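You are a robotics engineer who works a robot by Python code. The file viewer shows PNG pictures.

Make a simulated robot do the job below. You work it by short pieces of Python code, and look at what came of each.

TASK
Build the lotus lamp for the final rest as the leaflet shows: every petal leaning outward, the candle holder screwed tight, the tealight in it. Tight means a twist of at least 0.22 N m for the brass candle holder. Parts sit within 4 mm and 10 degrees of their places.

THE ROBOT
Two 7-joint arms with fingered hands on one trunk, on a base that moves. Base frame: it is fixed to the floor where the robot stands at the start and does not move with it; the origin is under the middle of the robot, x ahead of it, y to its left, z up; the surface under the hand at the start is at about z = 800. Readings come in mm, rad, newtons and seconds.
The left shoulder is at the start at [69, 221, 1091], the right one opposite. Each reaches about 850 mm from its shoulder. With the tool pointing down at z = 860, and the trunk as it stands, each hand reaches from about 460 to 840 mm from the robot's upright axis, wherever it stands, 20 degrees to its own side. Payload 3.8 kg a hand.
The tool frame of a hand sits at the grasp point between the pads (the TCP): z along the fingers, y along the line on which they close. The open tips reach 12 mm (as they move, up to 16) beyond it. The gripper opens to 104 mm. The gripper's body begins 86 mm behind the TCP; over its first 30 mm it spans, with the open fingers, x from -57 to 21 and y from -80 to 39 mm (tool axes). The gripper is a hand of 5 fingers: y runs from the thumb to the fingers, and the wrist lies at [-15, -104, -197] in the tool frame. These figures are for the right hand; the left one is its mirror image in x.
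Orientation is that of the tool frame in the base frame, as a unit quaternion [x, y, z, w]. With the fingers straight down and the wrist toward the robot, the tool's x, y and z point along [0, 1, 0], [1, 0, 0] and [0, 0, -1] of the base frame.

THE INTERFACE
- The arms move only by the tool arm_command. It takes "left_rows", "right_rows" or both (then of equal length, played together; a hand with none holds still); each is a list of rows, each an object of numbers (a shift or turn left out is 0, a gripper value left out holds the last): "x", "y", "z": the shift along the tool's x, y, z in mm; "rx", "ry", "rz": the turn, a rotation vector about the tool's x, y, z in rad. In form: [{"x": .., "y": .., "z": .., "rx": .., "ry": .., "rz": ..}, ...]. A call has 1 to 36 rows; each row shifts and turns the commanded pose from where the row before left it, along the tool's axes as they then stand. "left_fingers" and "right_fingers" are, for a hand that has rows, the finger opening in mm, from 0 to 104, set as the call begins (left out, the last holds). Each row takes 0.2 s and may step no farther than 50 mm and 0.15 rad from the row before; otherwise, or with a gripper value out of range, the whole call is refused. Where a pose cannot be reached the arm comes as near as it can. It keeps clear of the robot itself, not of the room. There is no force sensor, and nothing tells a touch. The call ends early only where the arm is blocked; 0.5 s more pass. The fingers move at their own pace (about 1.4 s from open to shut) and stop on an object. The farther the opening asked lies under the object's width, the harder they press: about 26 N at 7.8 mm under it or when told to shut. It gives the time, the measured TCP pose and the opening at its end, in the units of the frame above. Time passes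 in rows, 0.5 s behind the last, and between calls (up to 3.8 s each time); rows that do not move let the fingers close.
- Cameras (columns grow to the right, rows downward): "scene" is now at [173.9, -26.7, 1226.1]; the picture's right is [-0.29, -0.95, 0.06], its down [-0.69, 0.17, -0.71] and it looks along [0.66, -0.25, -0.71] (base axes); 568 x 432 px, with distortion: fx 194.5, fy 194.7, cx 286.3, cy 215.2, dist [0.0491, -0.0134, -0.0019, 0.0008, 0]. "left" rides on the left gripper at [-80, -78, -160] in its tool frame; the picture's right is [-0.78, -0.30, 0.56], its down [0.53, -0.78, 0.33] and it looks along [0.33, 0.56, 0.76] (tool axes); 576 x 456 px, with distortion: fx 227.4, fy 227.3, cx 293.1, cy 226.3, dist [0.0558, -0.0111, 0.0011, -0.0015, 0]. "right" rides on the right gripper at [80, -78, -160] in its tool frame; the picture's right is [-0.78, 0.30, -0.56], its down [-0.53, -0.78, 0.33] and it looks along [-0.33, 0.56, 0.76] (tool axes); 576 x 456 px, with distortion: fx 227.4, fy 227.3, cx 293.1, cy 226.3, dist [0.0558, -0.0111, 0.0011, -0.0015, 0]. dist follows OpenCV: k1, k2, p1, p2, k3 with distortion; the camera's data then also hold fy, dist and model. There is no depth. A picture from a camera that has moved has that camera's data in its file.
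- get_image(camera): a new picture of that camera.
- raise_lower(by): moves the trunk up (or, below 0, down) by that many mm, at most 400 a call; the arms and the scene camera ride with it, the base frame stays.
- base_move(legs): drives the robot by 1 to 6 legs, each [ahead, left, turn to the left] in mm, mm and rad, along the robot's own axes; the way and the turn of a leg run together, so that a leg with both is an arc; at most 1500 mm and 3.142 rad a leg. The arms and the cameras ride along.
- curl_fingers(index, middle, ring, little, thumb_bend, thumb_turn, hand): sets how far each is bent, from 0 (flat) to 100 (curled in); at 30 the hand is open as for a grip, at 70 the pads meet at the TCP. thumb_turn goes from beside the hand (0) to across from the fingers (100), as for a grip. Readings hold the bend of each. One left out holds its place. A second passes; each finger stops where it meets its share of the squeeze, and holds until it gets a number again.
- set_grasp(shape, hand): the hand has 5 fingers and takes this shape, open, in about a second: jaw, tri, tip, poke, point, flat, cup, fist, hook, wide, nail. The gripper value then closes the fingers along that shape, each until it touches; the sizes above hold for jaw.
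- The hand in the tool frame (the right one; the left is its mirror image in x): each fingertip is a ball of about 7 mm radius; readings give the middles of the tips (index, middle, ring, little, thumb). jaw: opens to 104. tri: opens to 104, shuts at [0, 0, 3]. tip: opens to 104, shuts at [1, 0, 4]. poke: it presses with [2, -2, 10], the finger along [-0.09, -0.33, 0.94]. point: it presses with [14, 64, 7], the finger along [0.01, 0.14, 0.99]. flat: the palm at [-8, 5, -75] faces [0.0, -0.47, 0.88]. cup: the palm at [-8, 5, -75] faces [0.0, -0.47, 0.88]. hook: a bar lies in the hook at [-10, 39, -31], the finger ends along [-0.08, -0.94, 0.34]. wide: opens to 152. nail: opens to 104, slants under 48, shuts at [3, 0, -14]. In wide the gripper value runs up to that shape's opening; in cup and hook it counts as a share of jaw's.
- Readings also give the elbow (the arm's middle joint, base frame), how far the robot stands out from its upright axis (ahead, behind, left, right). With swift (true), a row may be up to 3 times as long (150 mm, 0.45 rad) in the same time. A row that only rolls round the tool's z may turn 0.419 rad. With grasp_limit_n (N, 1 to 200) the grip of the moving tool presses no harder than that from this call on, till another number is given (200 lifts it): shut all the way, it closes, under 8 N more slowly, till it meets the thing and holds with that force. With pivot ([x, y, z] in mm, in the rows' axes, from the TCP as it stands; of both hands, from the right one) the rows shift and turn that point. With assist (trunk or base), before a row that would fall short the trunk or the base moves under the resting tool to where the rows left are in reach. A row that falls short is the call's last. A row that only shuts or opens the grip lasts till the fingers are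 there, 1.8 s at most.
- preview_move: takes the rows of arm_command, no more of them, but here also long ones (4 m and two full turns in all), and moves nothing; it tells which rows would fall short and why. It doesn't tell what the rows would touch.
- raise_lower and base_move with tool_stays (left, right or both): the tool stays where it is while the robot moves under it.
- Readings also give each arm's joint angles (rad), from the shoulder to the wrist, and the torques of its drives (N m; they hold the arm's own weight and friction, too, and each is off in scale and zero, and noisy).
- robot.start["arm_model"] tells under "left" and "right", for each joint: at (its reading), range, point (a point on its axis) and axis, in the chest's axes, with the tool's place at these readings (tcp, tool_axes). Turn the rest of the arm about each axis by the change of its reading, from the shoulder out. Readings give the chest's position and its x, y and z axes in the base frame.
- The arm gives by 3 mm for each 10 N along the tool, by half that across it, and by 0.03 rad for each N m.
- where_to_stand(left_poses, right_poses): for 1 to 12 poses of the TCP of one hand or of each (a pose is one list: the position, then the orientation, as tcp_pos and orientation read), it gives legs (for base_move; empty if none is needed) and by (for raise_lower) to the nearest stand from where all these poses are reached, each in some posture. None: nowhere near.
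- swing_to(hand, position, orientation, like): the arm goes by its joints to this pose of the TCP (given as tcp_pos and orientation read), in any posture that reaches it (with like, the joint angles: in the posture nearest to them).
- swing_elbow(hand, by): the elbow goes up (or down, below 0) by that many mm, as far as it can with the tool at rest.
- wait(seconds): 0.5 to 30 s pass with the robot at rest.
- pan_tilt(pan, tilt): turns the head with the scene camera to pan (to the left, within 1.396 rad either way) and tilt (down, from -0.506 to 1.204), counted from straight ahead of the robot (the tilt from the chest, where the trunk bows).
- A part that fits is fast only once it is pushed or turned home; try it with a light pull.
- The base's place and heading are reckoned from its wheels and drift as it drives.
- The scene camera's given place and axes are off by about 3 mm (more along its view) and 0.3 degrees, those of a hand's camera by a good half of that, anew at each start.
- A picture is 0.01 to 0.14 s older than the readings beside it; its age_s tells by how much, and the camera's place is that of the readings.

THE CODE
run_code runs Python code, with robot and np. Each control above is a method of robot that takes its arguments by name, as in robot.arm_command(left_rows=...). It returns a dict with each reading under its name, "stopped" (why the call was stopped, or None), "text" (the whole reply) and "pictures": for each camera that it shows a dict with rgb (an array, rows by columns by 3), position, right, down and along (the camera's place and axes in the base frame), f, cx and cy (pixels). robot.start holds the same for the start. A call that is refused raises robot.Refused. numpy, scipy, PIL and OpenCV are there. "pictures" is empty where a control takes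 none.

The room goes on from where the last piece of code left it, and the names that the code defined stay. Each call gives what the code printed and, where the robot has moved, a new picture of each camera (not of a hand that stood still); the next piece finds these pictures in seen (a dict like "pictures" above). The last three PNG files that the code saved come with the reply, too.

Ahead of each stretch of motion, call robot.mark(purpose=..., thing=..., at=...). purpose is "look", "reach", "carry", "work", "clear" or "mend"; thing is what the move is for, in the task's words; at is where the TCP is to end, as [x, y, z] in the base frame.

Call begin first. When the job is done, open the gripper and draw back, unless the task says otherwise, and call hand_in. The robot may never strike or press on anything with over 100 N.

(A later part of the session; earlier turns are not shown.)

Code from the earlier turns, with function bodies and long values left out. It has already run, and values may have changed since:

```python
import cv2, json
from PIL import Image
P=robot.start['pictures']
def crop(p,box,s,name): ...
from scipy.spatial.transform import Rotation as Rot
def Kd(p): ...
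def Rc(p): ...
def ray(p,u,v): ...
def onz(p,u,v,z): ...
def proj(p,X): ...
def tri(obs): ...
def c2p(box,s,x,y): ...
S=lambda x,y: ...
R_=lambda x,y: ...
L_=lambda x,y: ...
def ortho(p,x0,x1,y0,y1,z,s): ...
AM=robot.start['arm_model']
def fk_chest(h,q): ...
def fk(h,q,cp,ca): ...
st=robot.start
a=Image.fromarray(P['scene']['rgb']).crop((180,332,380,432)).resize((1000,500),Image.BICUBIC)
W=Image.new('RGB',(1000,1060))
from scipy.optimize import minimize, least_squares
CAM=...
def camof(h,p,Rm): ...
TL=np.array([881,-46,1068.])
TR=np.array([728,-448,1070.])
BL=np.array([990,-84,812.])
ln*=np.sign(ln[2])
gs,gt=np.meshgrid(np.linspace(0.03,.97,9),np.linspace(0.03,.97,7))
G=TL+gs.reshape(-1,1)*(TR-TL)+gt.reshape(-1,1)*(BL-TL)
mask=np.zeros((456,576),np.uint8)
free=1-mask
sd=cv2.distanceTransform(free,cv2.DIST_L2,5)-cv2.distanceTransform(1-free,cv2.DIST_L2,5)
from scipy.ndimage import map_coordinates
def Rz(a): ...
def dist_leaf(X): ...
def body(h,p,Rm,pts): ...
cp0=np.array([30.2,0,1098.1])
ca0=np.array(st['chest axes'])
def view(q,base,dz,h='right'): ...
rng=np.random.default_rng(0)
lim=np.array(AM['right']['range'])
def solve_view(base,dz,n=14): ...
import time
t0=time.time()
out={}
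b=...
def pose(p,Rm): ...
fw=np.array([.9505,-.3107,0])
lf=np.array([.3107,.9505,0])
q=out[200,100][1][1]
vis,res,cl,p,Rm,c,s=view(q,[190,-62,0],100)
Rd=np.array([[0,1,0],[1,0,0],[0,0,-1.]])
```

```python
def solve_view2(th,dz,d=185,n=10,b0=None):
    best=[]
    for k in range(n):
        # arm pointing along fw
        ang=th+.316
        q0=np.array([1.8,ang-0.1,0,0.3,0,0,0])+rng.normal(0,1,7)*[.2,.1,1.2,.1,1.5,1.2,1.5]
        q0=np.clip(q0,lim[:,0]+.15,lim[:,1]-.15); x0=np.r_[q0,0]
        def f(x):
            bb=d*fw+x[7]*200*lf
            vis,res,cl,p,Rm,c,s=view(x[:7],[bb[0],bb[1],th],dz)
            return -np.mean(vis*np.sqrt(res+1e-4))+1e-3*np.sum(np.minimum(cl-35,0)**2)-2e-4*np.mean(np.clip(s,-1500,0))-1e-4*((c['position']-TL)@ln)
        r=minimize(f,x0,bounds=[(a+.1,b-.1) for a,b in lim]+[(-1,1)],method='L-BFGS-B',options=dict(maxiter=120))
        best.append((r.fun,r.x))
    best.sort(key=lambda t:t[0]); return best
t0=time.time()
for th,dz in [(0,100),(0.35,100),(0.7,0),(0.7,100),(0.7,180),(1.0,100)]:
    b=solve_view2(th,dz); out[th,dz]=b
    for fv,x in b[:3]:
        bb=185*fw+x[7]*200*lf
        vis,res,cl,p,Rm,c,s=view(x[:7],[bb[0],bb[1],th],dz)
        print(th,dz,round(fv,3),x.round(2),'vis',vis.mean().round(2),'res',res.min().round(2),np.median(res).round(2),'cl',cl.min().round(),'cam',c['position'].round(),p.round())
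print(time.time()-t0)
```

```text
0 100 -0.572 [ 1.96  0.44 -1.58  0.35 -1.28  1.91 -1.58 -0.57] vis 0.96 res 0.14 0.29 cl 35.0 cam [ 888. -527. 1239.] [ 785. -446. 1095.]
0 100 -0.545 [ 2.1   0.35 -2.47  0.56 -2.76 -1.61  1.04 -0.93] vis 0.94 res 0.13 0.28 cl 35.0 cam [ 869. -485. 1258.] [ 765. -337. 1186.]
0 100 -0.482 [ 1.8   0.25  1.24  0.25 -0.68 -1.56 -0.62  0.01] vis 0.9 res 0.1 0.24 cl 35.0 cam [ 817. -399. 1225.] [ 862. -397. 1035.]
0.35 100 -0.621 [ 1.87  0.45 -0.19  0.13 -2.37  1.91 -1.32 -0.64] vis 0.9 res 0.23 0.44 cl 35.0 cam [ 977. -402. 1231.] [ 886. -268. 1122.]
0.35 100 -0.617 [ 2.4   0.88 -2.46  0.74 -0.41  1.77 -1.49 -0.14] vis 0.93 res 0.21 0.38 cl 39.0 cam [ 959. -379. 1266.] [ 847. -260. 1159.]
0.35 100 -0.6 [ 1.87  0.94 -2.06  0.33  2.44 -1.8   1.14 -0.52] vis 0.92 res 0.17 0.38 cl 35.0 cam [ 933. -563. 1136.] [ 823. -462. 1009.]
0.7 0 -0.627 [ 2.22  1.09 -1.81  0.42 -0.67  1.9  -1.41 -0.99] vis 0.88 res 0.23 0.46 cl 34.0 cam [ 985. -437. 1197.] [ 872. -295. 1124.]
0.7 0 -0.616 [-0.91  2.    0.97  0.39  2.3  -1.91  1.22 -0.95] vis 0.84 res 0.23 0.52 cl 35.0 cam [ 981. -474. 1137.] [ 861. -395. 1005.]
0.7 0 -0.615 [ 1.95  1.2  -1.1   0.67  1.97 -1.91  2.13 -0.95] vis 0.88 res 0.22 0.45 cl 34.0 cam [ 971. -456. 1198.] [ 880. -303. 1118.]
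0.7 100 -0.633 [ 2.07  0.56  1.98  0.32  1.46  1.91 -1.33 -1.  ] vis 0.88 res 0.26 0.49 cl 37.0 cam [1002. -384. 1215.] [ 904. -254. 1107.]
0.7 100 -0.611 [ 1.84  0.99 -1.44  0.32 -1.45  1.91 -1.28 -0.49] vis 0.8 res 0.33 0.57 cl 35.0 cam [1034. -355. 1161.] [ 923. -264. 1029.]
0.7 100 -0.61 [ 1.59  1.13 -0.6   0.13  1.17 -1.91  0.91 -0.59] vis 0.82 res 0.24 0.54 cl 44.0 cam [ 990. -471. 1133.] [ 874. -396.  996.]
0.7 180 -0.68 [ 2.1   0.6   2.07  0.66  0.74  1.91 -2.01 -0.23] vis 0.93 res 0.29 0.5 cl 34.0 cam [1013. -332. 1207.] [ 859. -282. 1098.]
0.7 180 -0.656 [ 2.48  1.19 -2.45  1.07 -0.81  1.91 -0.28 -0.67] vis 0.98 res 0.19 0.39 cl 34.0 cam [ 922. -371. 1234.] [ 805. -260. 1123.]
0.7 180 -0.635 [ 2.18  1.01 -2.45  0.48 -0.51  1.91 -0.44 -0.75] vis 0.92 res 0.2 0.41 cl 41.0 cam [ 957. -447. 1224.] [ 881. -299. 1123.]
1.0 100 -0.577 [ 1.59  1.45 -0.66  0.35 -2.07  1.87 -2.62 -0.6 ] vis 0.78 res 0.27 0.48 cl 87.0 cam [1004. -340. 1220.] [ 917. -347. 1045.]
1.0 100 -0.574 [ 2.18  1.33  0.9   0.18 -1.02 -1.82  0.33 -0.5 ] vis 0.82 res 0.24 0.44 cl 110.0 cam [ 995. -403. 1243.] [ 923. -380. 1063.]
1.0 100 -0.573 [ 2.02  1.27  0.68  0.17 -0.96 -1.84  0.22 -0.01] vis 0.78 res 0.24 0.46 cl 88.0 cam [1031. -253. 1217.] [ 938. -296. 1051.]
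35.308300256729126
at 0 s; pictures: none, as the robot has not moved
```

```python
e1=(TR-TL)/np.linalg.norm(TR-TL); e2=(BL-TL)/np.linalg.norm(BL-TL)
def view2(q,base,dz,h='right'):
    vis,res,cl,p,Rm,c,s=view(q,base,dz)
    uv=proj(c,np.stack([G,G+e1,G+e2])); J=np.stack([uv[1]-uv[0],uv[2]-uv[0]],-1)
    sv=np.linalg.svd(J,compute_uv=False)[:,1]
    return vis,np.clip(sv,0,0.9)*(res>0),cl,p,Rm,c,s
def solve_view3(th,dz,d=185,n=6,blim=(-1,1),mg=40):
    best=[]
    for k in range(n):
        x0=np.r_[np.array([1.7,th+0.4,-0.6,0.3,1.17,-1.85,1.0])+rng.normal(0,1,7)*[.1,.1,.5,.05,.4,.0,.5],-0.5]
        def f(x):
            bb=d*fw+x[7]*200*lf
            vis,res,cl,p,Rm,c,s=view2(x[:7],[bb[0],bb[1],th],dz)
            return -np.mean(vis*np.sqrt(res+1e-4))+2e-4*np.sum(np.minimum(cl-mg,0)**2)-4e-4*np.mean(np.clip(s,-1500,0))-1e-4*((c['position']-TL)@ln)
        bd=[(a+.1,b-.1) for a,b in lim]+[blim]; bd[3]=(0.3,2.4)
        r=minimize(f,x0,bounds=bd,method='SLSQP',options=dict(maxiter=120))
        best.append((r.fun,r.x))
    best.sort(key=lambda t:t[0]); return best
t0=time.time()
for th,dz in [(0,120),(0.35,120),(0.7,60),(0.7,120),(0.7,200),(1.0,120),(1.0,200)]:
    b=solve_view3(th,dz); out[th,dz]=b
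    for fv,x in b[:2]:
        bb=185*fw+x[7]*200*lf
        vis,res,cl,p,Rm,c,s=view2(x[:7],[bb[0],bb[1],th],dz)
        print(th,dz,round(fv,3),x.round(2),'vis',vis.mean().round(2),'res',res[s>0].min().round(2),np.median(res).round(2),'cl',cl.min().round(),'cam',c['position'].round(),p.round())
print(time.time()-t0)
```

```text
0 120 -0.723 [ 1.84  0.42 -1.77  0.37  2.32 -1.91  1.81 -1.  ] vis 0.97 res 0.32 0.51 cl 38.0 cam [ 859. -597. 1146.] [ 742. -468. 1056.]
0 120 -0.717 [ 1.87  0.43 -1.34  0.52  2.19 -1.91  1.32 -0.25] vis 0.96 res 0.31 0.5 cl 38.0 cam [ 900. -348. 1285.] [ 773. -249. 1175.]
0.35 120 -0.834 [ 2.29  0.58 -2.47  0.79  2.68 -1.91  2.7  -0.67] vis 0.95 res 0.49 0.73 cl 37.0 cam [ 896. -386. 1218.] [ 782. -273. 1107.]
0.35 120 -0.753 [ 1.87  0.76 -1.36  0.63  2.23 -1.91  1.48 -0.61] vis 0.95 res 0.39 0.58 cl 38.0 cam [ 944. -335. 1277.] [ 804. -241. 1178.]
0.7 60 -0.743 [ 2.16  1.49 -2.28  0.58  2.46 -1.91  1.36 -1.  ] vis 0.95 res 0.36 0.57 cl 38.0 cam [ 918. -627. 1047.] [ 792. -502.  966.]
0.7 60 -0.727 [ 1.74  1.38 -1.68  0.39  2.25 -1.91  1.2  -1.  ] vis 0.94 res 0.33 0.55 cl 36.0 cam [ 941. -610. 1080.] [ 822. -498.  974.]
0.7 120 -0.736 [ 1.35  1.3  -1.05  0.33  1.92 -1.91  1.22 -1.  ] vis 0.93 res 0.36 0.57 cl 38.0 cam [ 948. -596. 1099.] [ 825. -489.  991.]
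0.7 120 -0.718 [ 1.72  0.93 -0.87  0.42  1.67 -1.91  1.8  -1.  ] vis 0.9 res 0.38 0.61 cl 35.0 cam [1006. -363. 1219.] [ 887. -243. 1121.]
0.7 200 -0.779 [ 1.69  1.19 -1.36  0.71  2.23 -1.91  1.46 -0.73] vis 0.93 res 0.5 0.65 cl 39.0 cam [ 986. -318. 1261.] [ 834. -234. 1172.]
0.7 200 -0.75 [ 1.19  1.27 -0.96  0.34  1.88 -1.91  1.32 -0.94] vis 0.94 res 0.41 0.6 cl 37.0 cam [ 943. -587. 1125.] [ 812. -481. 1025.]
1.0 120 -0.74 [ 0.98  1.68 -1.12  0.44  2.27 -1.91  1.24 -1.  ] vis 0.9 res 0.44 0.63 cl 37.0 cam [ 975. -525. 1145.] [ 843. -440. 1030.]
1.0 120 -0.658 [ 1.52  1.28 -0.78  0.3   1.4  -1.91  1.74 -0.76] vis 0.78 res 0.45 0.7 cl 36.0 cam [1046. -346. 1146.] [ 932. -249. 1022.]
1.0 200 -0.79 [ 0.44  1.82 -1.14  0.62  2.75 -1.91  1.52 -1.  ] vis 0.96 res 0.52 0.63 cl 39.0 cam [ 950. -549. 1192.] [ 810. -444. 1105.]
1.0 200 -0.789 [ 0.57  1.78 -1.22  0.59  2.71 -1.91  1.44 -1.  ] vis 0.95 res 0.52 0.63 cl 38.0 cam [ 951. -550. 1185.] [ 810. -447. 1098.]
12.535430669784546
at 0 s; pictures: none, as the robot has not moved
```

```python
def solve_view4(th,dz,d=185,n=6,blim=(-1,1),mg=45):
    best=[]
    for k in range(n):
        x0=np.r_[np.array([2.15,th+0.2,-2.2,0.7,2.6,-1.9,2.5])+rng.normal(0,1,7)*[.05,.1,.25,.1,.15,.0,.2],np.mean(blim)-0.3]
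        def f(x):
            bb=d*fw+x[7]*200*lf
            vis,res,cl,p,Rm,c,s=view2(x[:7],[bb[0],bb[1],th],dz)
            return -np.mean(vis*np.sqrt(res+1e-4))+2e-4*np.sum(np.minimum(cl-mg,0)**2)-4e-4*np.mean(np.clip(s,-1500,0))-1e-4*((c['position']-TL)@ln)
        bd=[(a+.12,b-.12) for a,b in lim]+[blim]; bd[3]=(0.3,2.4)
        r=minimize(f,x0,bounds=bd,method='SLSQP',options=dict(maxiter=150))
        best.append((r.fun,r.x))
    best.sort(key=lambda t:t[0]); return best
t0=time.time()
for th,dz in [(0,120),(0,200),(0,260),(0.35,120),(0.35,200),(0.35,260),(0.6,200),(0.6,260)]:
    b=solve_view4(th,dz,d=180); out[th,dz]=b
    for fv,x in b[:2]:
        bb=180*fw+x[7]*200*lf
        vis,res,cl,p,Rm,c,s=view2(x[:7],[bb[0],bb[1],th],dz)
        print(th,dz,round(fv,3),x.round(2),'vis',vis.mean().round(2),'res',res[s>0].min().round(2),np.median(res).round(2),'cl',cl.min().round(),'cam',c['position'].round(),p.round())
print(time.time()-t0)
```

```text
0 120 -0.799 [ 2.25  0.43 -2.45  0.78  2.63 -1.89  2.4   0.1 ] vis 0.95 res 0.42 0.67 cl 44.0 cam [ 874. -388. 1218.] [ 766. -277. 1099.]
0 120 -0.799 [ 2.24  0.4  -2.45  0.76  2.64 -1.89  2.41  0.04] vis 0.95 res 0.42 0.67 cl 44.0 cam [ 873. -390. 1218.] [ 765. -279. 1100.]
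0 200 -0.824 [ 2.08  0.4  -2.45  0.67  2.56 -1.89  2.38  0.31] vis 0.95 res 0.48 0.72 cl 42.0 cam [ 893. -369. 1225.] [ 779. -263. 1108.]
0 200 -0.824 [ 2.08  0.39 -2.45  0.65  2.58 -1.89  2.38  0.26] vis 0.95 res 0.48 0.72 cl 43.0 cam [ 892. -372. 1225.] [ 778. -265. 1108.]
0 260 -0.837 [ 1.93  0.34 -2.45  0.5   2.55 -1.89  2.34  0.35] vis 0.96 res 0.51 0.73 cl 44.0 cam [ 902. -362. 1232.] [ 786. -257. 1116.]
0 260 -0.836 [ 1.93  0.32 -2.44  0.49  2.56 -1.89  2.33  0.3 ] vis 0.96 res 0.51 0.73 cl 44.0 cam [ 901. -364. 1232.] [ 785. -259. 1116.]
0.35 120 -0.824 [ 2.34  0.68 -2.45  0.9   2.62 -1.89  2.73 -0.56] vis 0.95 res 0.47 0.71 cl 43.0 cam [ 888. -388. 1220.] [ 776. -274. 1107.]
0.35 120 -0.824 [ 2.33  0.67 -2.45  0.89  2.63 -1.89  2.72 -0.58] vis 0.95 res 0.46 0.71 cl 43.0 cam [ 888. -390. 1221.] [ 777. -275. 1109.]
0.35 200 -0.853 [ 2.19  0.7  -2.45  0.84  2.55 -1.89  2.65 -0.29] vis 0.96 res 0.54 0.75 cl 43.0 cam [ 913. -365. 1234.] [ 794. -258. 1123.]
0.35 200 -0.853 [ 2.18  0.68 -2.45  0.81  2.57 -1.89  2.65 -0.34] vis 0.96 res 0.54 0.75 cl 43.0 cam [ 913. -367. 1234.] [ 794. -260. 1123.]
0.35 260 -0.873 [ 2.09  0.79 -2.45  0.8   2.46 -1.89  2.53  0.1 ] vis 0.97 res 0.6 0.78 cl 43.0 cam [ 932. -354. 1237.] [ 807. -251. 1128.]
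0.35 260 -0.872 [ 2.12  0.85 -2.45  0.85  2.4  -1.89  2.53  0.24] vis 0.96 res 0.61 0.79 cl 43.0 cam [ 933. -347. 1236.] [ 807. -246. 1126.]
0.6 200 -0.861 [ 2.27  0.92 -2.45  0.89  2.51 -1.89  2.78 -0.73] vis 0.97 res 0.56 0.76 cl 43.0 cam [ 919. -368. 1235.] [ 798. -260. 1126.]
0.6 200 -0.861 [ 2.28  0.95 -2.45  0.92  2.48 -1.89  2.8  -0.66] vis 0.96 res 0.56 0.76 cl 43.0 cam [ 919. -364. 1234.] [ 799. -256. 1124.]
0.6 260 -0.881 [ 2.14  0.98 -2.45  0.85  2.45 -1.89  2.69 -0.39] vis 0.96 res 0.63 0.8 cl 44.0 cam [ 940. -351. 1235.] [ 813. -248. 1129.]
0.6 260 -0.881 [ 2.14  0.97 -2.45  0.83  2.46 -1.89  2.65 -0.44] vis 0.97 res 0.63 0.79 cl 43.0 cam [ 941. -356. 1236.] [ 813. -253. 1131.]
12.594699382781982
at 0 s; pictures: none, as the robot has not moved
```

```python
PIC={'start':P}
robot.mark(purpose="look",thing="leaflet",at=[786,-257,1116])
r=robot.raise_lower(by=240); print(r['text']); last=r
```

```text
clock: 3.5
left_tcp_pos: [474.7, 73.9, 1311.0]
left_orientation: [0.707, 0.707, -0.001, -0.001]
left_opening: 103.8
left_shape: jaw
left_bend: [30.0, 30.0, 30.0, 30.0, 30.0, 97.0]
left_fingertips: [[-6.6, 57.9, 3.2], [11.0, 58.7, 3.8], [28.4, 60.2, -0.3], [43.2, 56.7, -19.5], [0.5, -59.6, 1.7]]
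left_joint angles: [1.306, 0.419, -0.77, 1.874, 0.81, -2.004, 0.932]
left_joint torques: [15.84, -0.27, 5.59, -0.09, -0.5, 0.31, 0.07]
left_elbow: [282.0, 320.6, 1297.3]
right_tcp_pos: [408.4, -319.1, 1338.9]
right_orientation: [0.707, 0.707, -0.001, -0.002]
right_opening: 103.6
right_shape: jaw
right_bend: [30.0, 30.0, 30.0, 30.0, 30.0, 97.0]
right_fingertips: [[6.8, 57.3, 3.0], [-11.1, 59.5, 3.8], [-28.0, 58.5, 0.2], [-43.4, 57.2, -18.8], [0.3, -58.8, 1.5]]
right_joint angles: [0.143, 1.943, 0.297, 2.079, 1.752, -1.213, 0.625]
right_joint torques: [5.53, 10.61, 5.91, -5.49, -0.48, 0.69, 0.0]
right_elbow: [22.2, -493.4, 1462.9]
trunk travel left (down, up): [-415.0, 41.0]
robot x, y, heading: [-0.9, 0.4, -0.003]
stands out: [551.0, 316.0, 394.0, 568.0]
chest position: [-28.3, -0.3, 1347.0]
chest axes: [[1.0, 0.0, -0.0055], [0.0, 1.0, 0.0001], [0.0055, -0.0001, 1.0]]
head pan, tilt: [-0.304, 0.588]
at 4 s; pictures: scene, right, left
```

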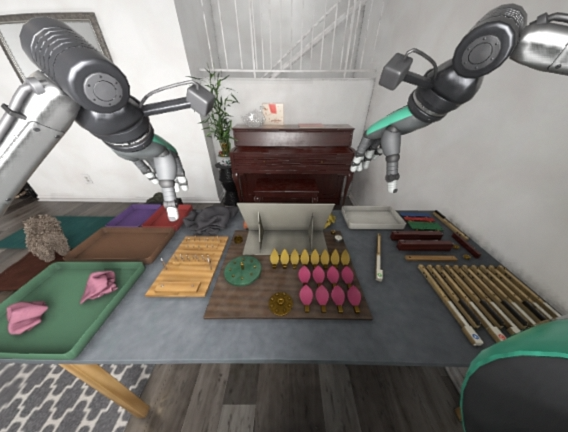

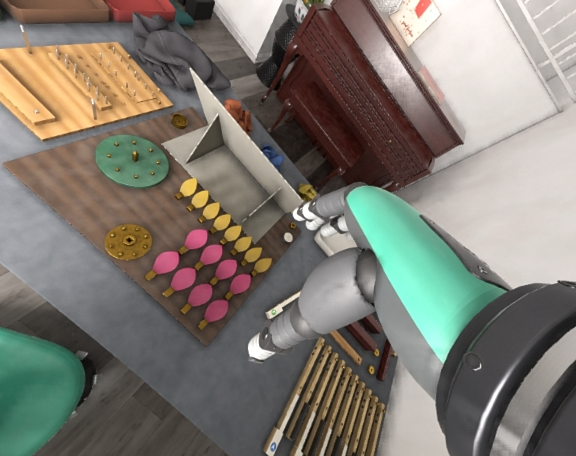

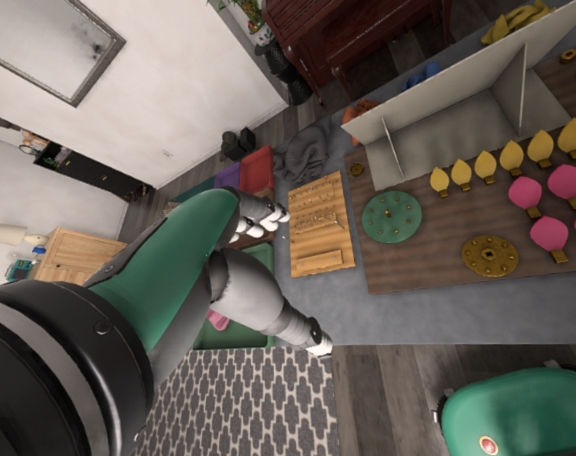

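```python
PIC['high']=dict(seen); H=PIC['high']
for k,v in H.items(): print(k,v['position'],v['along'])
crop(H['scene'],(195,190,385,330),7,'a.png')
crop(H['right'],(80,60,330,350),4.5,'b.png')
crop(H['left'],(330,0,576,300),4.5,'c.png')
for x in [800,850,900,925,950,975,1000,1025,1050,1100,1150]:
    r=robot.where_to_stand(right_poses=[pose(x*fw+[0,0,1250]-200*lf,Rz(-.316)@Rd)]); print(x,r['text'].replace('\n',' '))
```

```text
scene [  87.5  -26.8 1499.9] [ 0.791  -0.2493 -0.5587]
right [ 330.9 -238.1 1499.1] [ 0.5524 -0.3333 -0.7641]
left [ 398.4   -7.1 1471.3] [ 0.5543  0.3352 -0.7619]
800 legs: [[75.0, -75.0, 0.0], [0.0, 0.0, 0.262]] by: 0.0
850 legs: [[75.0, -75.0, 0.0], [0.0, 0.0, 0.524]] by: 0.0
900 legs: [[75.0, -150.0, 0.0], [0.0, 0.0, 1.047]] by: 0.0
925 legs: [[75.0, -150.0, 0.0], [0.0, 0.0, 1.047]] by: 0.0
950 legs: [[75.0, -150.0, 0.0], [0.0, 0.0, 1.047]] by: 0.0
975 legs: [[75.0, -150.0, 0.0], [0.0, 0.0, 1.047]] by: 0.0
1000 legs: [[75.0, -150.0, 0.0], [0.0, 0.0, 1.047]] by: 0.0
1025 legs: None by: None
1050 legs: None by: None
1100 legs: None by: None
1150 legs: None by: None
at 4 s; pictures: scene, a.png, b.png, c.png
```

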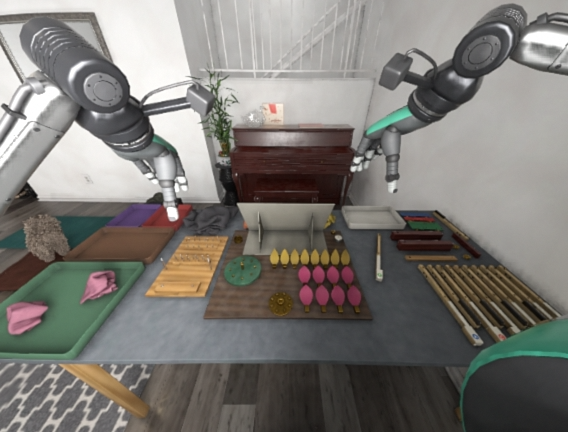

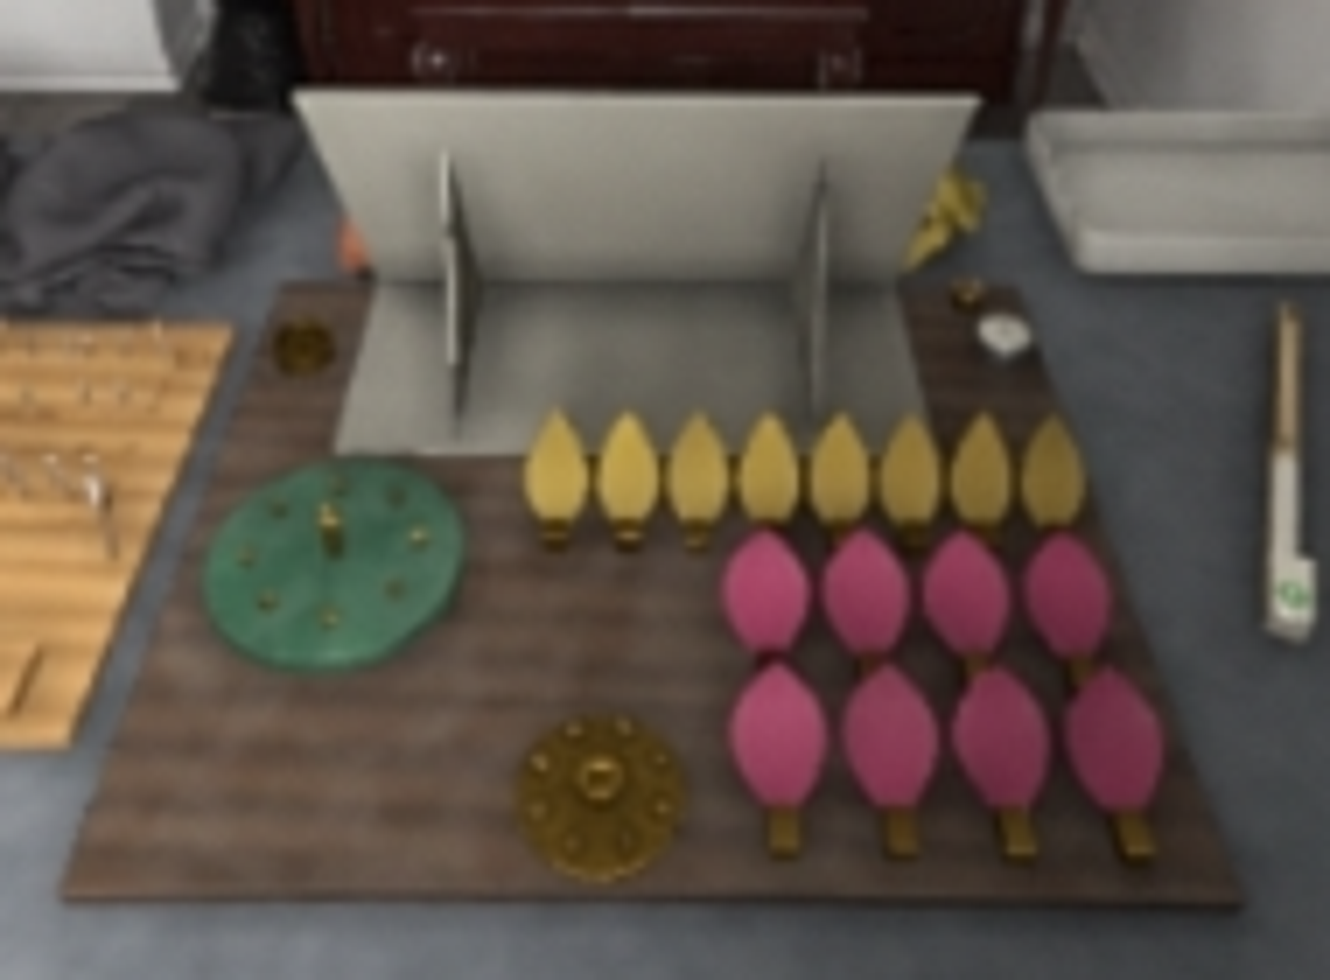

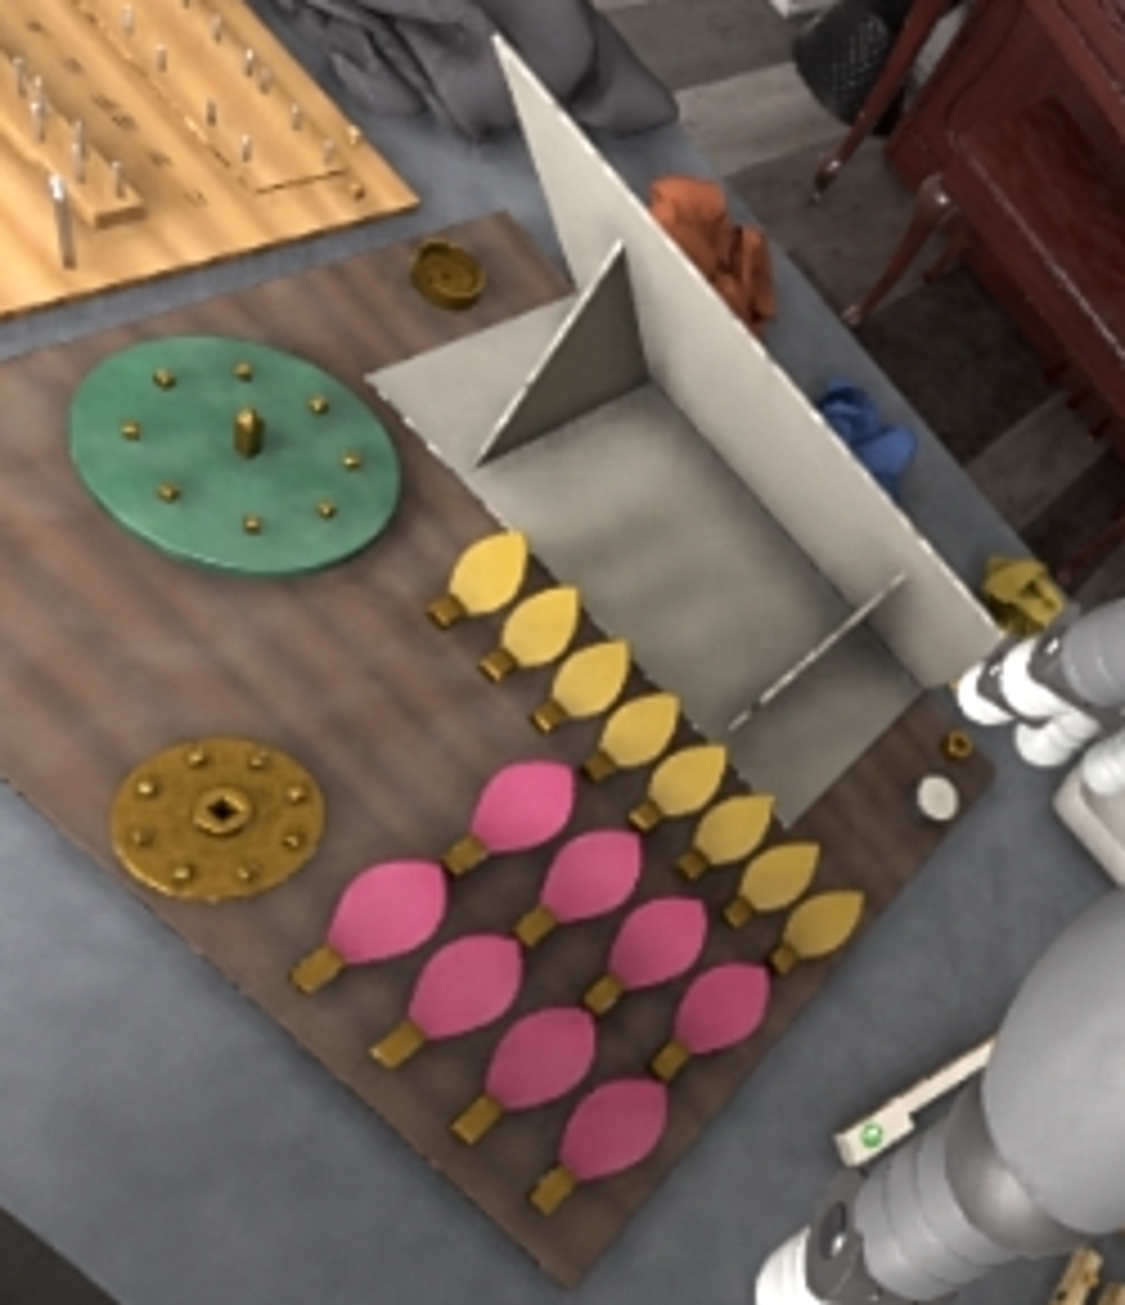

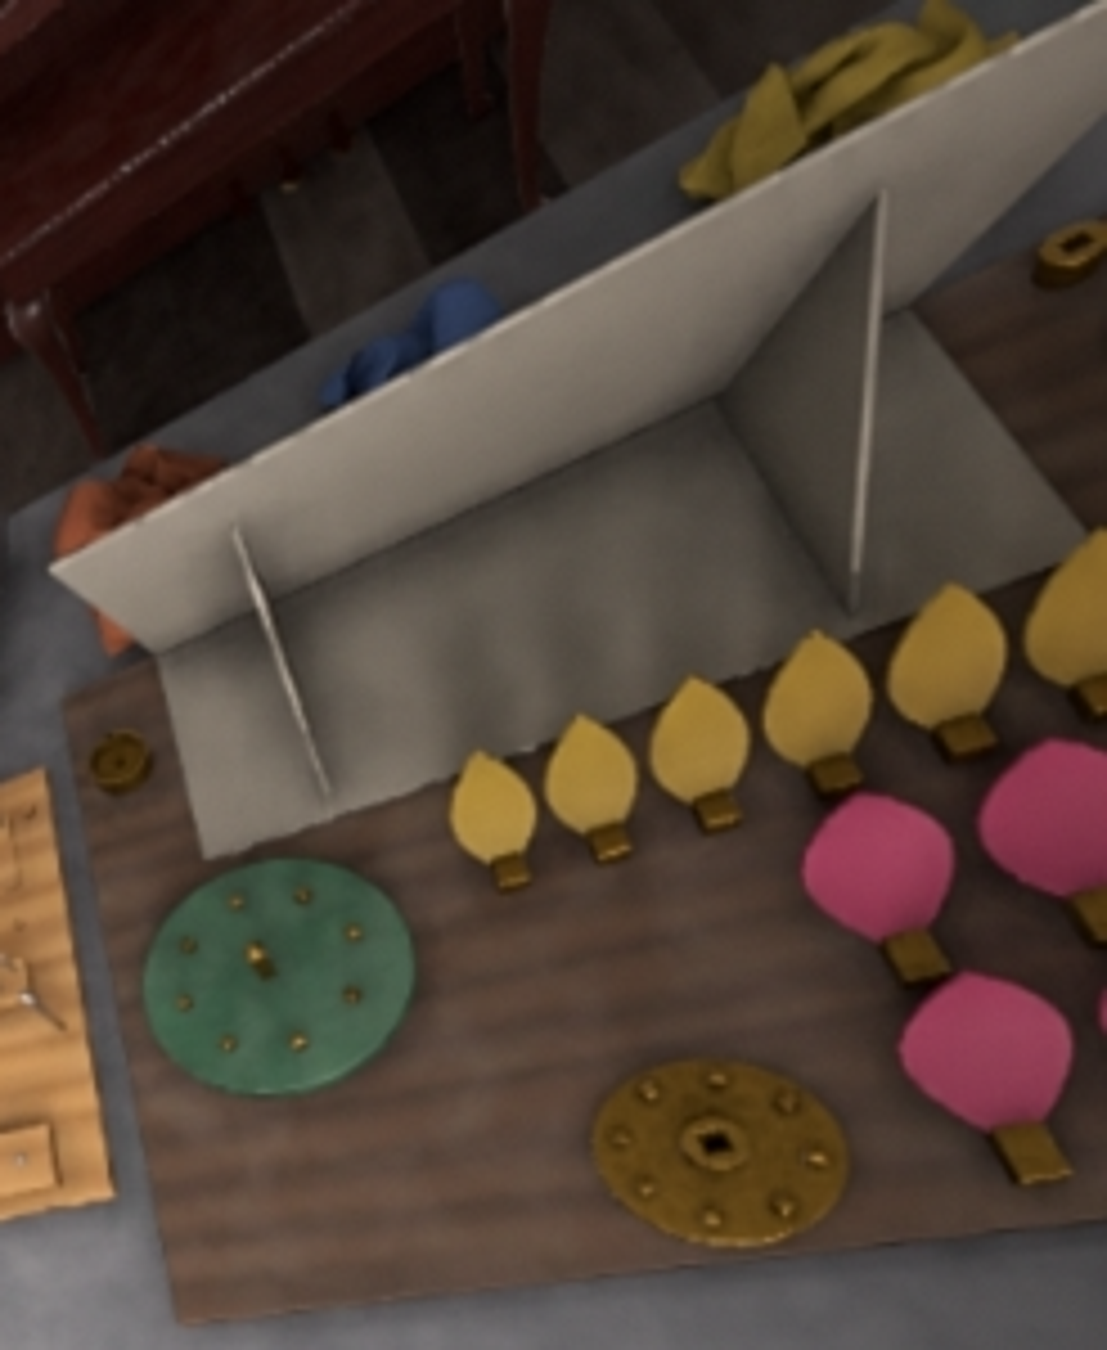

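```python
for x in [725,750,775,800,825,850,875,900,950]:
    r=robot.where_to_stand(right_poses=[pose(x*fw+[0,0,1150]-221*lf,Rz(-.316)@Rd)],left_poses=[pose(x*fw+[0,0,1150]+221*lf,Rz(-.316)@Rd)]); 
    L=r.get('legs'); print(x,r['text'].replace('\n',' '), (np.array(L[0][:2])@fw[:2]).round() if L else '')
S2=lambda x,y:(H['scene'],)+c2p((195,190),7,x,y)
R2=lambda x,y:(H['right'],)+c2p((80,60),4.5,x,y)
L2=lambda x,y:(H['left'],)+c2p((330,0),4.5,x,y)
for n,o in dict(topL=[S(298,88),L_(42,78),S2(294,93),R2(495,35),L2(51,569)],topR=[S(1033,142),R_(1143,541),S2(980,98),R2(1004,636)],
  footL=[S(348,533),R_(398,279),L_(312,586),S2(333,452),R2(364,378),L2(203,860)],
  botL=[S(390,408),L_(271,365),S2(375,283),R2(578,290),L2(159,654)],botR=[S(882,434),R_(930,645),S2(903,285),R2(924,689),L2(912,305)],
  boardNL=[S(57,870),L_(254,1122),S2(62,892),L2(180,1324)],boardFL=[S(302,404),R_(527,150),L_(168,436),R2(508,211),L2(62,700)],boardNR=[S(1217,920),R_(640,1236),S2(1243,903),R2(568,1287)],
  post=[S(338,553),R_(275,264),L_(347,655),R2(248,412),L2(254,950)],disc=[S(603,795),R_(253,696),L_(937,849),R2(221,811),L2(715,1143)],
  ytip1=[S(567,485),R_(571,427),L_(625,369),R2(524,531),L2(480,750)],holder=[S(320,440),R_(474,187),L_(224,478),R2(448,270),L2(120,760)],
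  tea=[S(981,472),S2(1005,330),R2(937,797)],ring=[S(943,443),S2(967,292),R2(958,742),L2(1076,243)]).items():
    X,e=tri(o); print(n,X,'a,b',round(X@fw),round(X@lf),e)
```

```text
725 legs: [[150.0, 0.0, 0.0], [0.0, 0.0, -0.262]] by: 0.0 143.0
750 legs: [[150.0, -75.0, 0.0], [0.0, 0.0, -0.262]] by: 0.0 166.0
775 legs: [[150.0, -75.0, 0.0], [0.0, 0.0, -0.262]] by: 0.0 166.0
800 legs: [[225.0, -75.0, 0.0], [0.0, 0.0, -0.262]] by: -300.0 237.0
825 legs: [[300.0, 0.0, 0.0], [0.0, 0.0, -0.262]] by: -300.0 285.0
850 legs: [[300.0, 0.0, 0.0], [0.0, 0.0, -0.262]] by: -300.0 285.0
875 legs: [[300.0, 0.0, 0.0], [0.0, 0.0, -0.262]] by: -300.0 285.0
900 legs: [[300.0, 0.0, 0.0], [0.0, 0.0, -0.262]] by: -300.0 285.0
950 legs: [[300.0, 0.0, 0.0], [0.0, 0.0, -0.262]] by: -300.0 285.0
topL [ 844.9  -41.2 1075.4] a,b 816 223 [[-1.9, -1.1], [0.2, 1.3], [0.1, -0.3], [1.2, 1.4], [1.0, 0.1]]
topR [ 708.7 -431.2 1080.5] a,b 808 -190 [[-1.2, -2.0], [-2.6, -0.9], [-1.2, -0.4], [2.0, 5.0]]
footL [807.1 -26.6 811.2] a,b 775 225 [[-0.9, -0.5], [-0.1, 1.2], [-0.4, 0.8], [-0.2, -0.6], [1.3, 0.1], [1.2, 0.8]]
botL [990.7 -83.8 810.6] a,b 968 228 [[0.1, -0.6], [-0.5, 2.1], [0.2, -0.7], [0.5, 1.0], [-0.1, 0.7]]
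botR [ 857.5 -486.   814.6] a,b 966 -196 [[-1.1, -0.1], [-0.2, 1.4], [-0.9, -0.8], [0.5, 0.5], [2.6, -0.3]]
boardNL [545.3 142.2 798.5] a,b 474 305 [[-0.3, 0.3], [0.3, 0.6], [-0.2, -0.3], [0.3, -0.5]]
boardFL [1018.    -8.8  807.3] a,b 970 308 [[-0.8, -0.8], [0.5, 1.2], [0.0, 0.3], [0.2, 0.3], [0.2, 0.2]]
boardNR [ 357.3 -429.8  807.7] a,b 473 -298 [[-0.1, 0.4], [-1.3, 1.1], [-0.2, -0.8], [0.7, -0.2]]
post [699.6 -18.2 869.6] a,b 671 200 [[-1.2, -0.9], [0.9, 0.7], [-0.5, 1.0], [1.0, 0.5], [0.8, 0.4]]
disc [ 505.7 -134.7  827.6] a,b 523 29 [[-0.8, -0.7], [0.9, 0.0], [0.1, 2.3], [1.7, -0.6], [1.4, 1.1]]
ytip1 [ 724.9 -169.3  884.3] a,b 742 64 [[-0.9, -0.8], [0.4, 0.5], [-0.5, 0.8], [0.9, 0.4], [0.6, 0.8]]
holder [910.8 -19.4 830.4] a,b 872 265 [[-0.7, -0.8], [0.9, 0.5], [-0.8, 1.2], [0.6, 0.6], [0.7, 0.3]]
tea [ 762.  -526.9  828.1] a,b 888 -264 [[-0.2, -0.2], [-0.1, 0.1], [0.2, 0.3]]
ring [ 831.4 -534.6  814.2] a,b 956 -250 [[-0.5, 0.0], [-0.1, -0.5], [0.5, 0.4], [0.2, 1.6]]
at 4 s; pictures: scene
```

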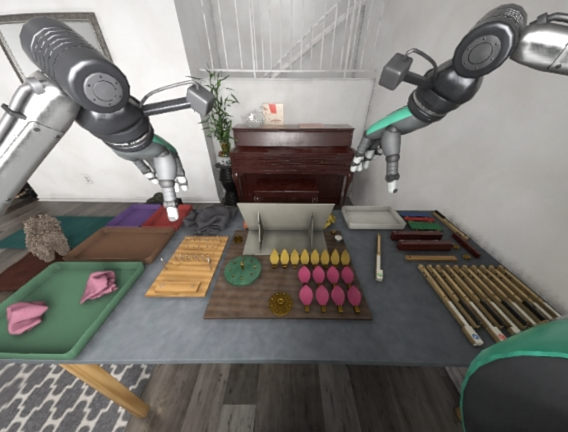

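```python
AB=lambda a,b,z: a*fw+b*lf+np.array([0,0,z])
TL=AB(814,226,1078);TR=AB(812,-196,1078);BL=AB(969,227,812);BR=BL+TR-TL
ln=np.cross(TR-TL,BL-TL); ln/=np.linalg.norm(ln); ln*=np.sign(ln[2]); print(ln)
G=TL+gs.reshape(-1,1)*(TR-TL)+gt.reshape(-1,1)*(BL-TL)
e1=(TR-TL)/np.linalg.norm(TR-TL); e2=(BL-TL)/np.linalg.norm(BL-TL)
def setchest(cp,ca):
    global cp0,ca0
    cp0=np.array(cp,float); ca0=np.array(ca,float)
def sv5(th,d,n=8,blim=(-.5,.5),mg=45):
    best=[]
    for k in range(n):
        x0=np.r_[np.array([1.75,th+0.3,-2.1,0.6,2.5,-1.9,2.3])+rng.normal(0,1,7)*[.1,.1,.3,.1,.2,.0,.3],0]
        def f(x):
            bb=d*fw+x[7]*200*lf
            vis,res,cl,p,Rm,c,s=view2(x[:7],[bb[0],bb[1],th],0)
            return -np.mean(vis*np.sqrt(res+1e-4))+2e-4*np.sum(np.minimum(cl-mg,0)**2)-4e-4*np.mean(np.clip(s,-1500,0))-1e-4*((c['position']-TL)@ln)
        bd=[(a+.12,b-.12) for a,b in lim]+[blim]; bd[3]=(0.3,2.4)
        r=minimize(f,x0,bounds=bd,method='SLSQP',options=dict(maxiter=150))
        best.append((r.fun,r.x))
    best.sort(key=lambda t:t[0])
    for fv,x in best[:2]:
        bb=d*fw+x[7]*200*lf
        vis,res,cl,p,Rm,c,s=view2(x[:7],[bb[0],bb[1],th],0)
        print(th,d,round(fv,3),x.round(2),'vis',vis.mean().round(2),'res',res[s>0].min().round(2),np.median(res).round(2),'cl',cl.min().round(),'cam',c['position'].round(),p.round())
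    return best
setchest([-27.4,0,1347],last['chest axes'])
for th,d in [(0,160),(0.3,150),(0.55,130),(0.9,118)]: out[th,d]=sv5(th,d)
setchest([30.2,0,1098.1],st['chest axes'])
for th,d in [(0,270)]: out[th,d]=sv5(th,d)
setchest([-27.4,0,1347],last['chest axes'])
```

```text
[ 0.81998076 -0.27234387  0.50344847]
0 160 -0.808 [ 1.67  0.29 -2.34  0.3   2.38 -1.87  2.2   0.5 ] vis 0.96 res 0.45 0.66 cl 45.0 cam [ 856. -339. 1259.] [ 751. -246. 1123.]
0 160 -0.808 [ 1.68  0.27 -2.44  0.3   2.47 -1.86  2.19  0.5 ] vis 0.96 res 0.45 0.67 cl 44.0 cam [ 857. -334. 1258.] [ 752. -243. 1121.]
0.3 150 -0.846 [ 1.84  0.68 -2.45  0.59  2.37 -1.89  2.37  0.5 ] vis 0.97 res 0.55 0.72 cl 43.0 cam [ 891. -319. 1266.] [ 777. -230. 1136.]
0.3 150 -0.84 [ 1.79  0.62 -2.33  0.55  2.34 -1.89  2.43  0.24] vis 0.97 res 0.53 0.71 cl 43.0 cam [ 885. -325. 1266.] [ 772. -234. 1135.]
0.55 130 -0.851 [ 1.95  0.97 -2.45  0.71  2.29 -1.89  2.47  0.21] vis 0.97 res 0.56 0.73 cl 42.0 cam [ 896. -323. 1267.] [ 780. -233. 1139.]
0.55 130 -0.851 [ 1.92  0.92 -2.45  0.68  2.32 -1.89  2.49  0.14] vis 0.96 res 0.57 0.73 cl 42.0 cam [ 898. -316. 1266.] [ 781. -227. 1137.]
0.9 118 -0.873 [-0.33  1.9  -0.56  0.74  2.48 -1.88  2.2   0.5 ] vis 0.96 res 0.65 0.77 cl 44.0 cam [ 925. -320. 1266.] [ 800. -231. 1145.]
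0.9 118 -0.85 [ 2.07  1.22 -2.45  0.76  2.21 -1.89  2.68 -0.5 ] vis 0.97 res 0.56 0.73 cl 42.0 cam [ 897. -316. 1266.] [ 781. -226. 1137.]
0 270 -0.748 [ 2.15  0.65 -2.39  0.59  2.74 -1.89  1.32 -0.5 ] vis 0.95 res 0.38 0.58 cl 43.0 cam [ 928. -605. 1102.] [ 804. -498.  996.]
0 270 -0.738 [ 2.31  0.45 -1.88  0.77  2.74 -1.89  1.51 -0.22] vis 0.93 res 0.4 0.58 cl 44.0 cam [ 923. -300. 1304.] [ 788. -217. 1191.]
at 4 s; pictures: none, as the robot has not moved
```

```python
def probe(x,y,th,reach=612):
    B=Rz(th); o=np.array([x,y,0.])
    ps=[pose(o+B@np.array([reach,s*221,1150]),B@Rd) for s in (1,-1)]
    r=robot.where_to_stand(left_poses=[ps[0]],right_poses=[ps[1]]); print((x,y,th),'a',round(o@fw),r['text'].replace('\n',' '))
for c in [(150,0,0),(150,-75,0),(150,75,0),(225,150,0),(225,75,0),(150,0,.262),(150,-75,.262),(150,75,.262),(225,150,.262)]:
    probe(*c)
```

```text
(150, 0, 0) a 143 legs: [[150.0, 75.0, 0.0]] by: 0.0
(150, -75, 0) a 166 legs: [[150.0, -75.0, 0.0]] by: -200.0
(150, 75, 0) a 119 legs: [[150.0, 75.0, 0.0]] by: 0.0
(225, 150, 0) a 167 legs: [[225.0, 150.0, 0.0]] by: -200.0
(225, 75, 0) a 191 legs: [[300.0, 75.0, 0.0]] by: -300.0
(150, 0, 0.262) a 143 legs: [[150.0, 150.0, 0.0], [0.0, 0.0, 0.262]] by: 0.0
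(150, -75, 0.262) a 166 legs: [[150.0, 150.0, 0.0], [0.0, 0.0, 0.262]] by: 0.0
(150, 75, 0.262) a 119 legs: [[150.0, 150.0, 0.0], [0.0, 0.0, 0.262]] by: 0.0
(225, 150, 0.262) a 167 legs: [[225.0, 225.0, 0.0], [0.0, 0.0, 0.262]] by: -200.0
at 4 s; pictures: scene
```

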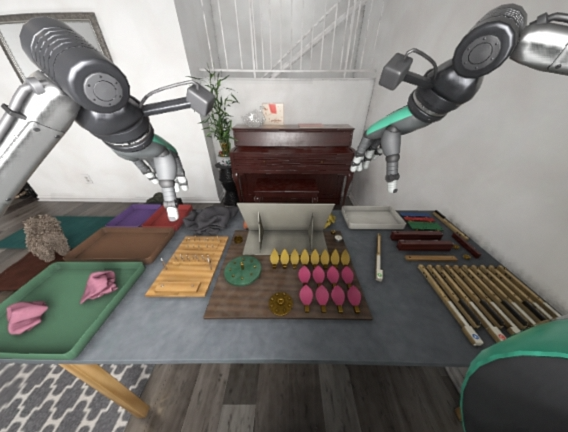

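```python
def sv6(th,d,n=10,blim=(-.6,.6),mg=48):
    best=[]
    for k in range(n):
        x0=np.r_[np.array([-0.3,1.9,-0.5,0.7,2.45,-1.88,2.2])+rng.normal(0,1,7)*[.3,.1,.2,.1,.2,.0,.3],0.2]
        def f(x):
            bb=d*fw+x[7]*200*lf
            vis,res,cl,p,Rm,c,s=view2(x[:7],[bb[0],bb[1],th],0)
            return -np.mean(vis*np.sqrt(res+1e-4))+2e-4*np.sum(np.minimum(cl-mg,0)**2)-4e-4*np.mean(np.clip(s,-1500,0))-1e-4*((c['position']-TL)@ln)
        bd=[(a+.12,b-.12) for a,b in lim]+[blim]; bd[3]=(0.3,2.4)
        r=minimize(f,x0,bounds=bd,method='SLSQP',options=dict(maxiter=150))
        best.append((r.fun,r.x))
    best.sort(key=lambda t:t[0])
    for fv,x in best[:3]:
        bb=d*fw+x[7]*200*lf
        vis,res,cl,p,Rm,c,s=view2(x[:7],[bb[0],bb[1],th],0)
        print(th,d,round(fv,3),x.round(2),'vis',vis.mean().round(2),'res',res[s>0].min().round(2),np.median(res).round(2),'cl',cl.min().round(),'cam',c['position'].round(),p.round())
    return best
b=sv6(1.047,112); x=b[0][1]; bb=112*fw+x[7]*200*lf; print(bb)
qn=np.array(last['right_joint angles'])
for t in np.linspace(0,1,11):
    vis,res,cl,p,Rm,c,s=view2(qn+(x[:7]-qn)*t,[bb[0],bb[1],1.047],0); print(round(t,1),p.round(),cl.min().round())
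im=P['right']['rgb'].copy()
for uv in proj(c,G): cv2.circle(im,(int(uv[0]),int(uv[1])),3,(255,0,0),-1)
Image.fromarray(im).save('a.png'); qlook=x[:7].copy(); blook=bb.copy()
```

```text
1.047 112 -0.876 [-0.38  1.92 -0.8   0.66  2.72 -1.89  2.17  0.26] vis 0.96 res 0.68 0.78 cl 45.0 cam [ 935. -307. 1266.] [ 807. -222. 1146.]
1.047 112 -0.875 [-0.29  1.91 -0.83  0.67  2.68 -1.89  2.17  0.21] vis 0.97 res 0.66 0.77 cl 46.0 cam [ 931. -319. 1268.] [ 804. -232. 1148.]
1.047 112 -0.874 [-0.46  1.94 -0.71  0.67  2.74 -1.89  2.23  0.13] vis 0.96 res 0.67 0.78 cl 47.0 cam [ 931. -309. 1268.] [ 805. -223. 1147.]
[122.36362253  13.86653471   0.        ]
0.0 [ 602.  209. 1339.] 388.0
0.1 [ 636.  188. 1297.] 334.0
0.2 [ 666.  160. 1257.] 254.0
0.3 [ 692.  127. 1220.] 183.0
0.4 [ 717.   87. 1187.] 127.0
0.5 [ 738.   42. 1159.] 74.0
0.6 [ 758.   -7. 1138.] 49.0
0.7 [ 774.  -61. 1125.] 39.0
0.8 [ 788. -117. 1122.] 29.0
0.9 [ 799. -171. 1129.] 28.0
1.0 [ 807. -222. 1146.] 45.0
at 4 s; pictures: a.png
```

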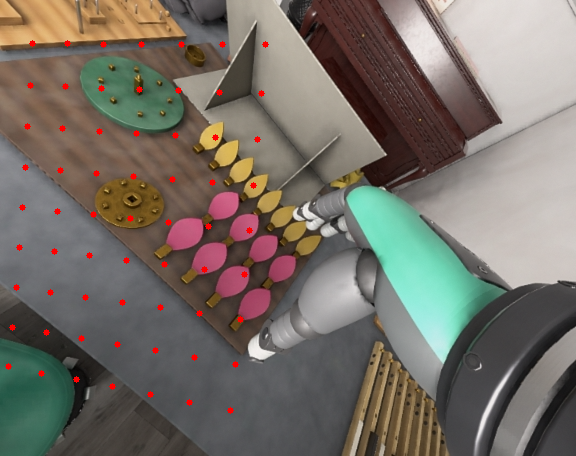

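```python
v=Rz(-1.05)@blook
r=robot.base_move(legs=[[0,0,1.05],[float(v[0]),float(v[1]),0]]); print(r['text']); last=r
```

```text
clock: 8.0
left_tcp_pos: [306.7, 454.5, 1313.1]
left_orientation: [0.267, 0.964, 0.0, -0.001]
left_opening: 103.8
left_shape: jaw
left_bend: [30.0, 30.0, 30.0, 30.0, 30.0, 97.0]
left_fingertips: [[-6.6, 57.9, 3.2], [11.0, 58.7, 3.8], [28.4, 60.2, -0.3], [43.2, 56.7, -19.5], [0.5, -59.6, 1.7]]
left_joint angles: [1.311, 0.417, -0.77, 1.871, 0.81, -2.007, 0.932]
left_joint torques: [15.92, -0.04, 5.61, 0.18, -0.62, 0.34, 0.1]
left_elbow: [-4.1, 416.7, 1294.8]
right_tcp_pos: [609.4, 194.1, 1340.6]
right_orientation: [0.268, 0.963, -0.001, -0.002]
right_opening: 103.6
right_shape: jaw
right_bend: [30.0, 30.0, 30.0, 30.0, 30.0, 97.0]
right_fingertips: [[6.8, 57.3, 3.0], [-11.1, 59.5, 3.8], [-28.0, 58.5, 0.2], [-43.4, 57.2, -18.8], [0.3, -58.8, 1.5]]
right_joint angles: [0.145, 1.943, 0.298, 2.075, 1.756, -1.216, 0.621]
right_joint torques: [4.94, 9.65, 5.8, -5.03, -0.54, 0.79, 0.01]
right_elbow: [556.6, -221.4, 1465.2]
trunk travel left (down, up): [-416.0, 40.0]
robot x, y, heading: [123.9, 11.5, 1.035]
stands out: [551.0, 359.0, 393.0, 568.0]
chest position: [110.0, -15.3, 1346.6]
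chest axes: [[0.5147, 0.8573, -0.0057], [-0.8573, 0.5147, 0.0008], [0.0036, 0.0044, 1.0]]
head pan, tilt: [-0.304, 0.588]
at 8 s; pictures: scene, right, left
```

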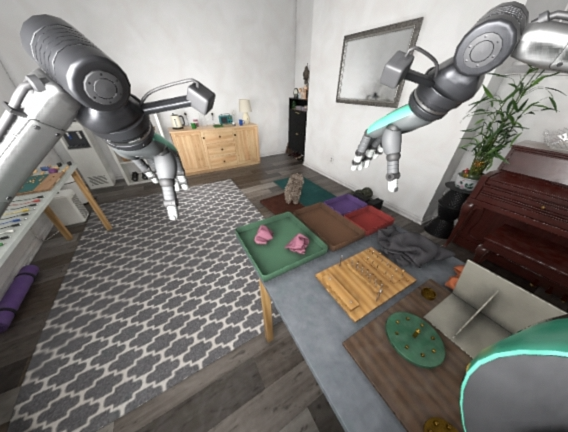

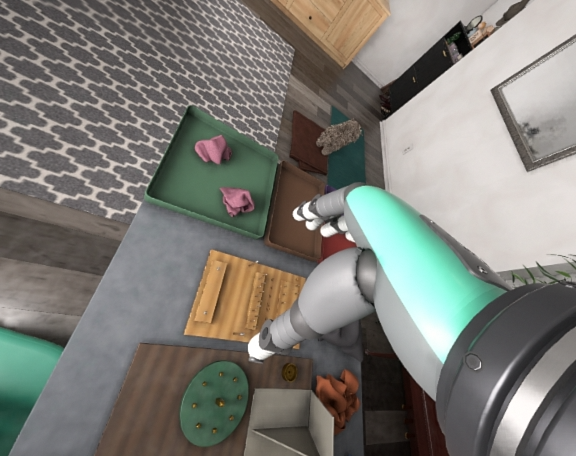

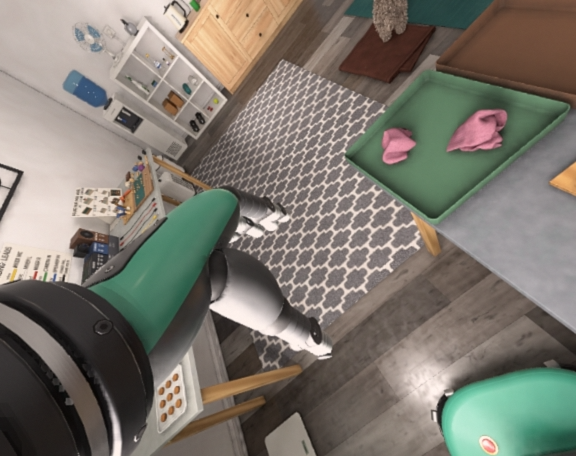

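```python
PIC['side']=dict(seen)
for k in ['scene','right']: print(k,proj(seen[k],np.array([TL,BL,[807.1,-26.6,811.2],[545.3,142.2,805]])).round(1).tolist())
def ik(h,p,Rm,q0,cp,ca,w=0.02):
    lim=np.array(AM[h]['range']); q0=np.clip(q0,lim[:,0]+1e-3,lim[:,1]-1e-3)
    def f(q):
        a,B,_=fk(h,q,cp,ca); return np.r_[(a-p),200*Rot.from_matrix(B@Rm.T).as_rotvec(),w*100*(q-q0)]
    s=least_squares(f,q0,bounds=(lim[:,0],lim[:,1])); return s.x,np.linalg.norm(s.fun[:6])
vis,res,cl,pl,Rl,c,s=view2(qlook,[blook[0],blook[1],1.047],0)
cp=np.array(last['chest position']);ca=np.array(last['chest axes'])
pl2=pl+[0,0,20]
q2,e=ik('right',pl2,Rl,qlook,cp,ca); print(q2.round(2),e)
qn=np.array(last['right_joint angles']); cls=[]
for t in np.linspace(0,1,21):
    p,Rm,pts=fk('right',qn+(q2-qn)*t,cp,ca); X,rr=body('right',p,Rm,pts); cls.append((dist_leaf(X)-rr).min().round())
print(cls)
if min(cls)>38 and e<2:
    r=robot.swing_to(hand='right',position=pl2.tolist(),orientation=Rot.from_matrix(Rl).as_quat().tolist(),like=q2.tolist()); print(r['text']); last=r
```

```text
scene [[463.8, 255.8], [449.3, 289.3], [420.7, 313.2], [341.2, 338.3]]
right [[333.3, 409.6], [311.8, 385.0], [256.2, 383.0], [145.5, 337.7]]
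[-0.38  1.98 -0.78  0.69  2.73 -1.91  2.19] 0.0016293897384775258
[np.float64(386.0), np.float64(364.0), np.float64(323.0), np.float64(283.0), np.float64(244.0), np.float64(209.0), np.float64(176.0), np.float64(148.0), np.float64(126.0), np.float64(100.0), np.float64(82.0), np.float64(69.0), np.float64(60.0), np.float64(53.0), np.float64(46.0), np.float64(40.0), np.float64(38.0), np.float64(39.0), np.float64(45.0), np.float64(53.0), np.float64(65.0)]
at 8 s; pictures: none, as the robot has not moved
```

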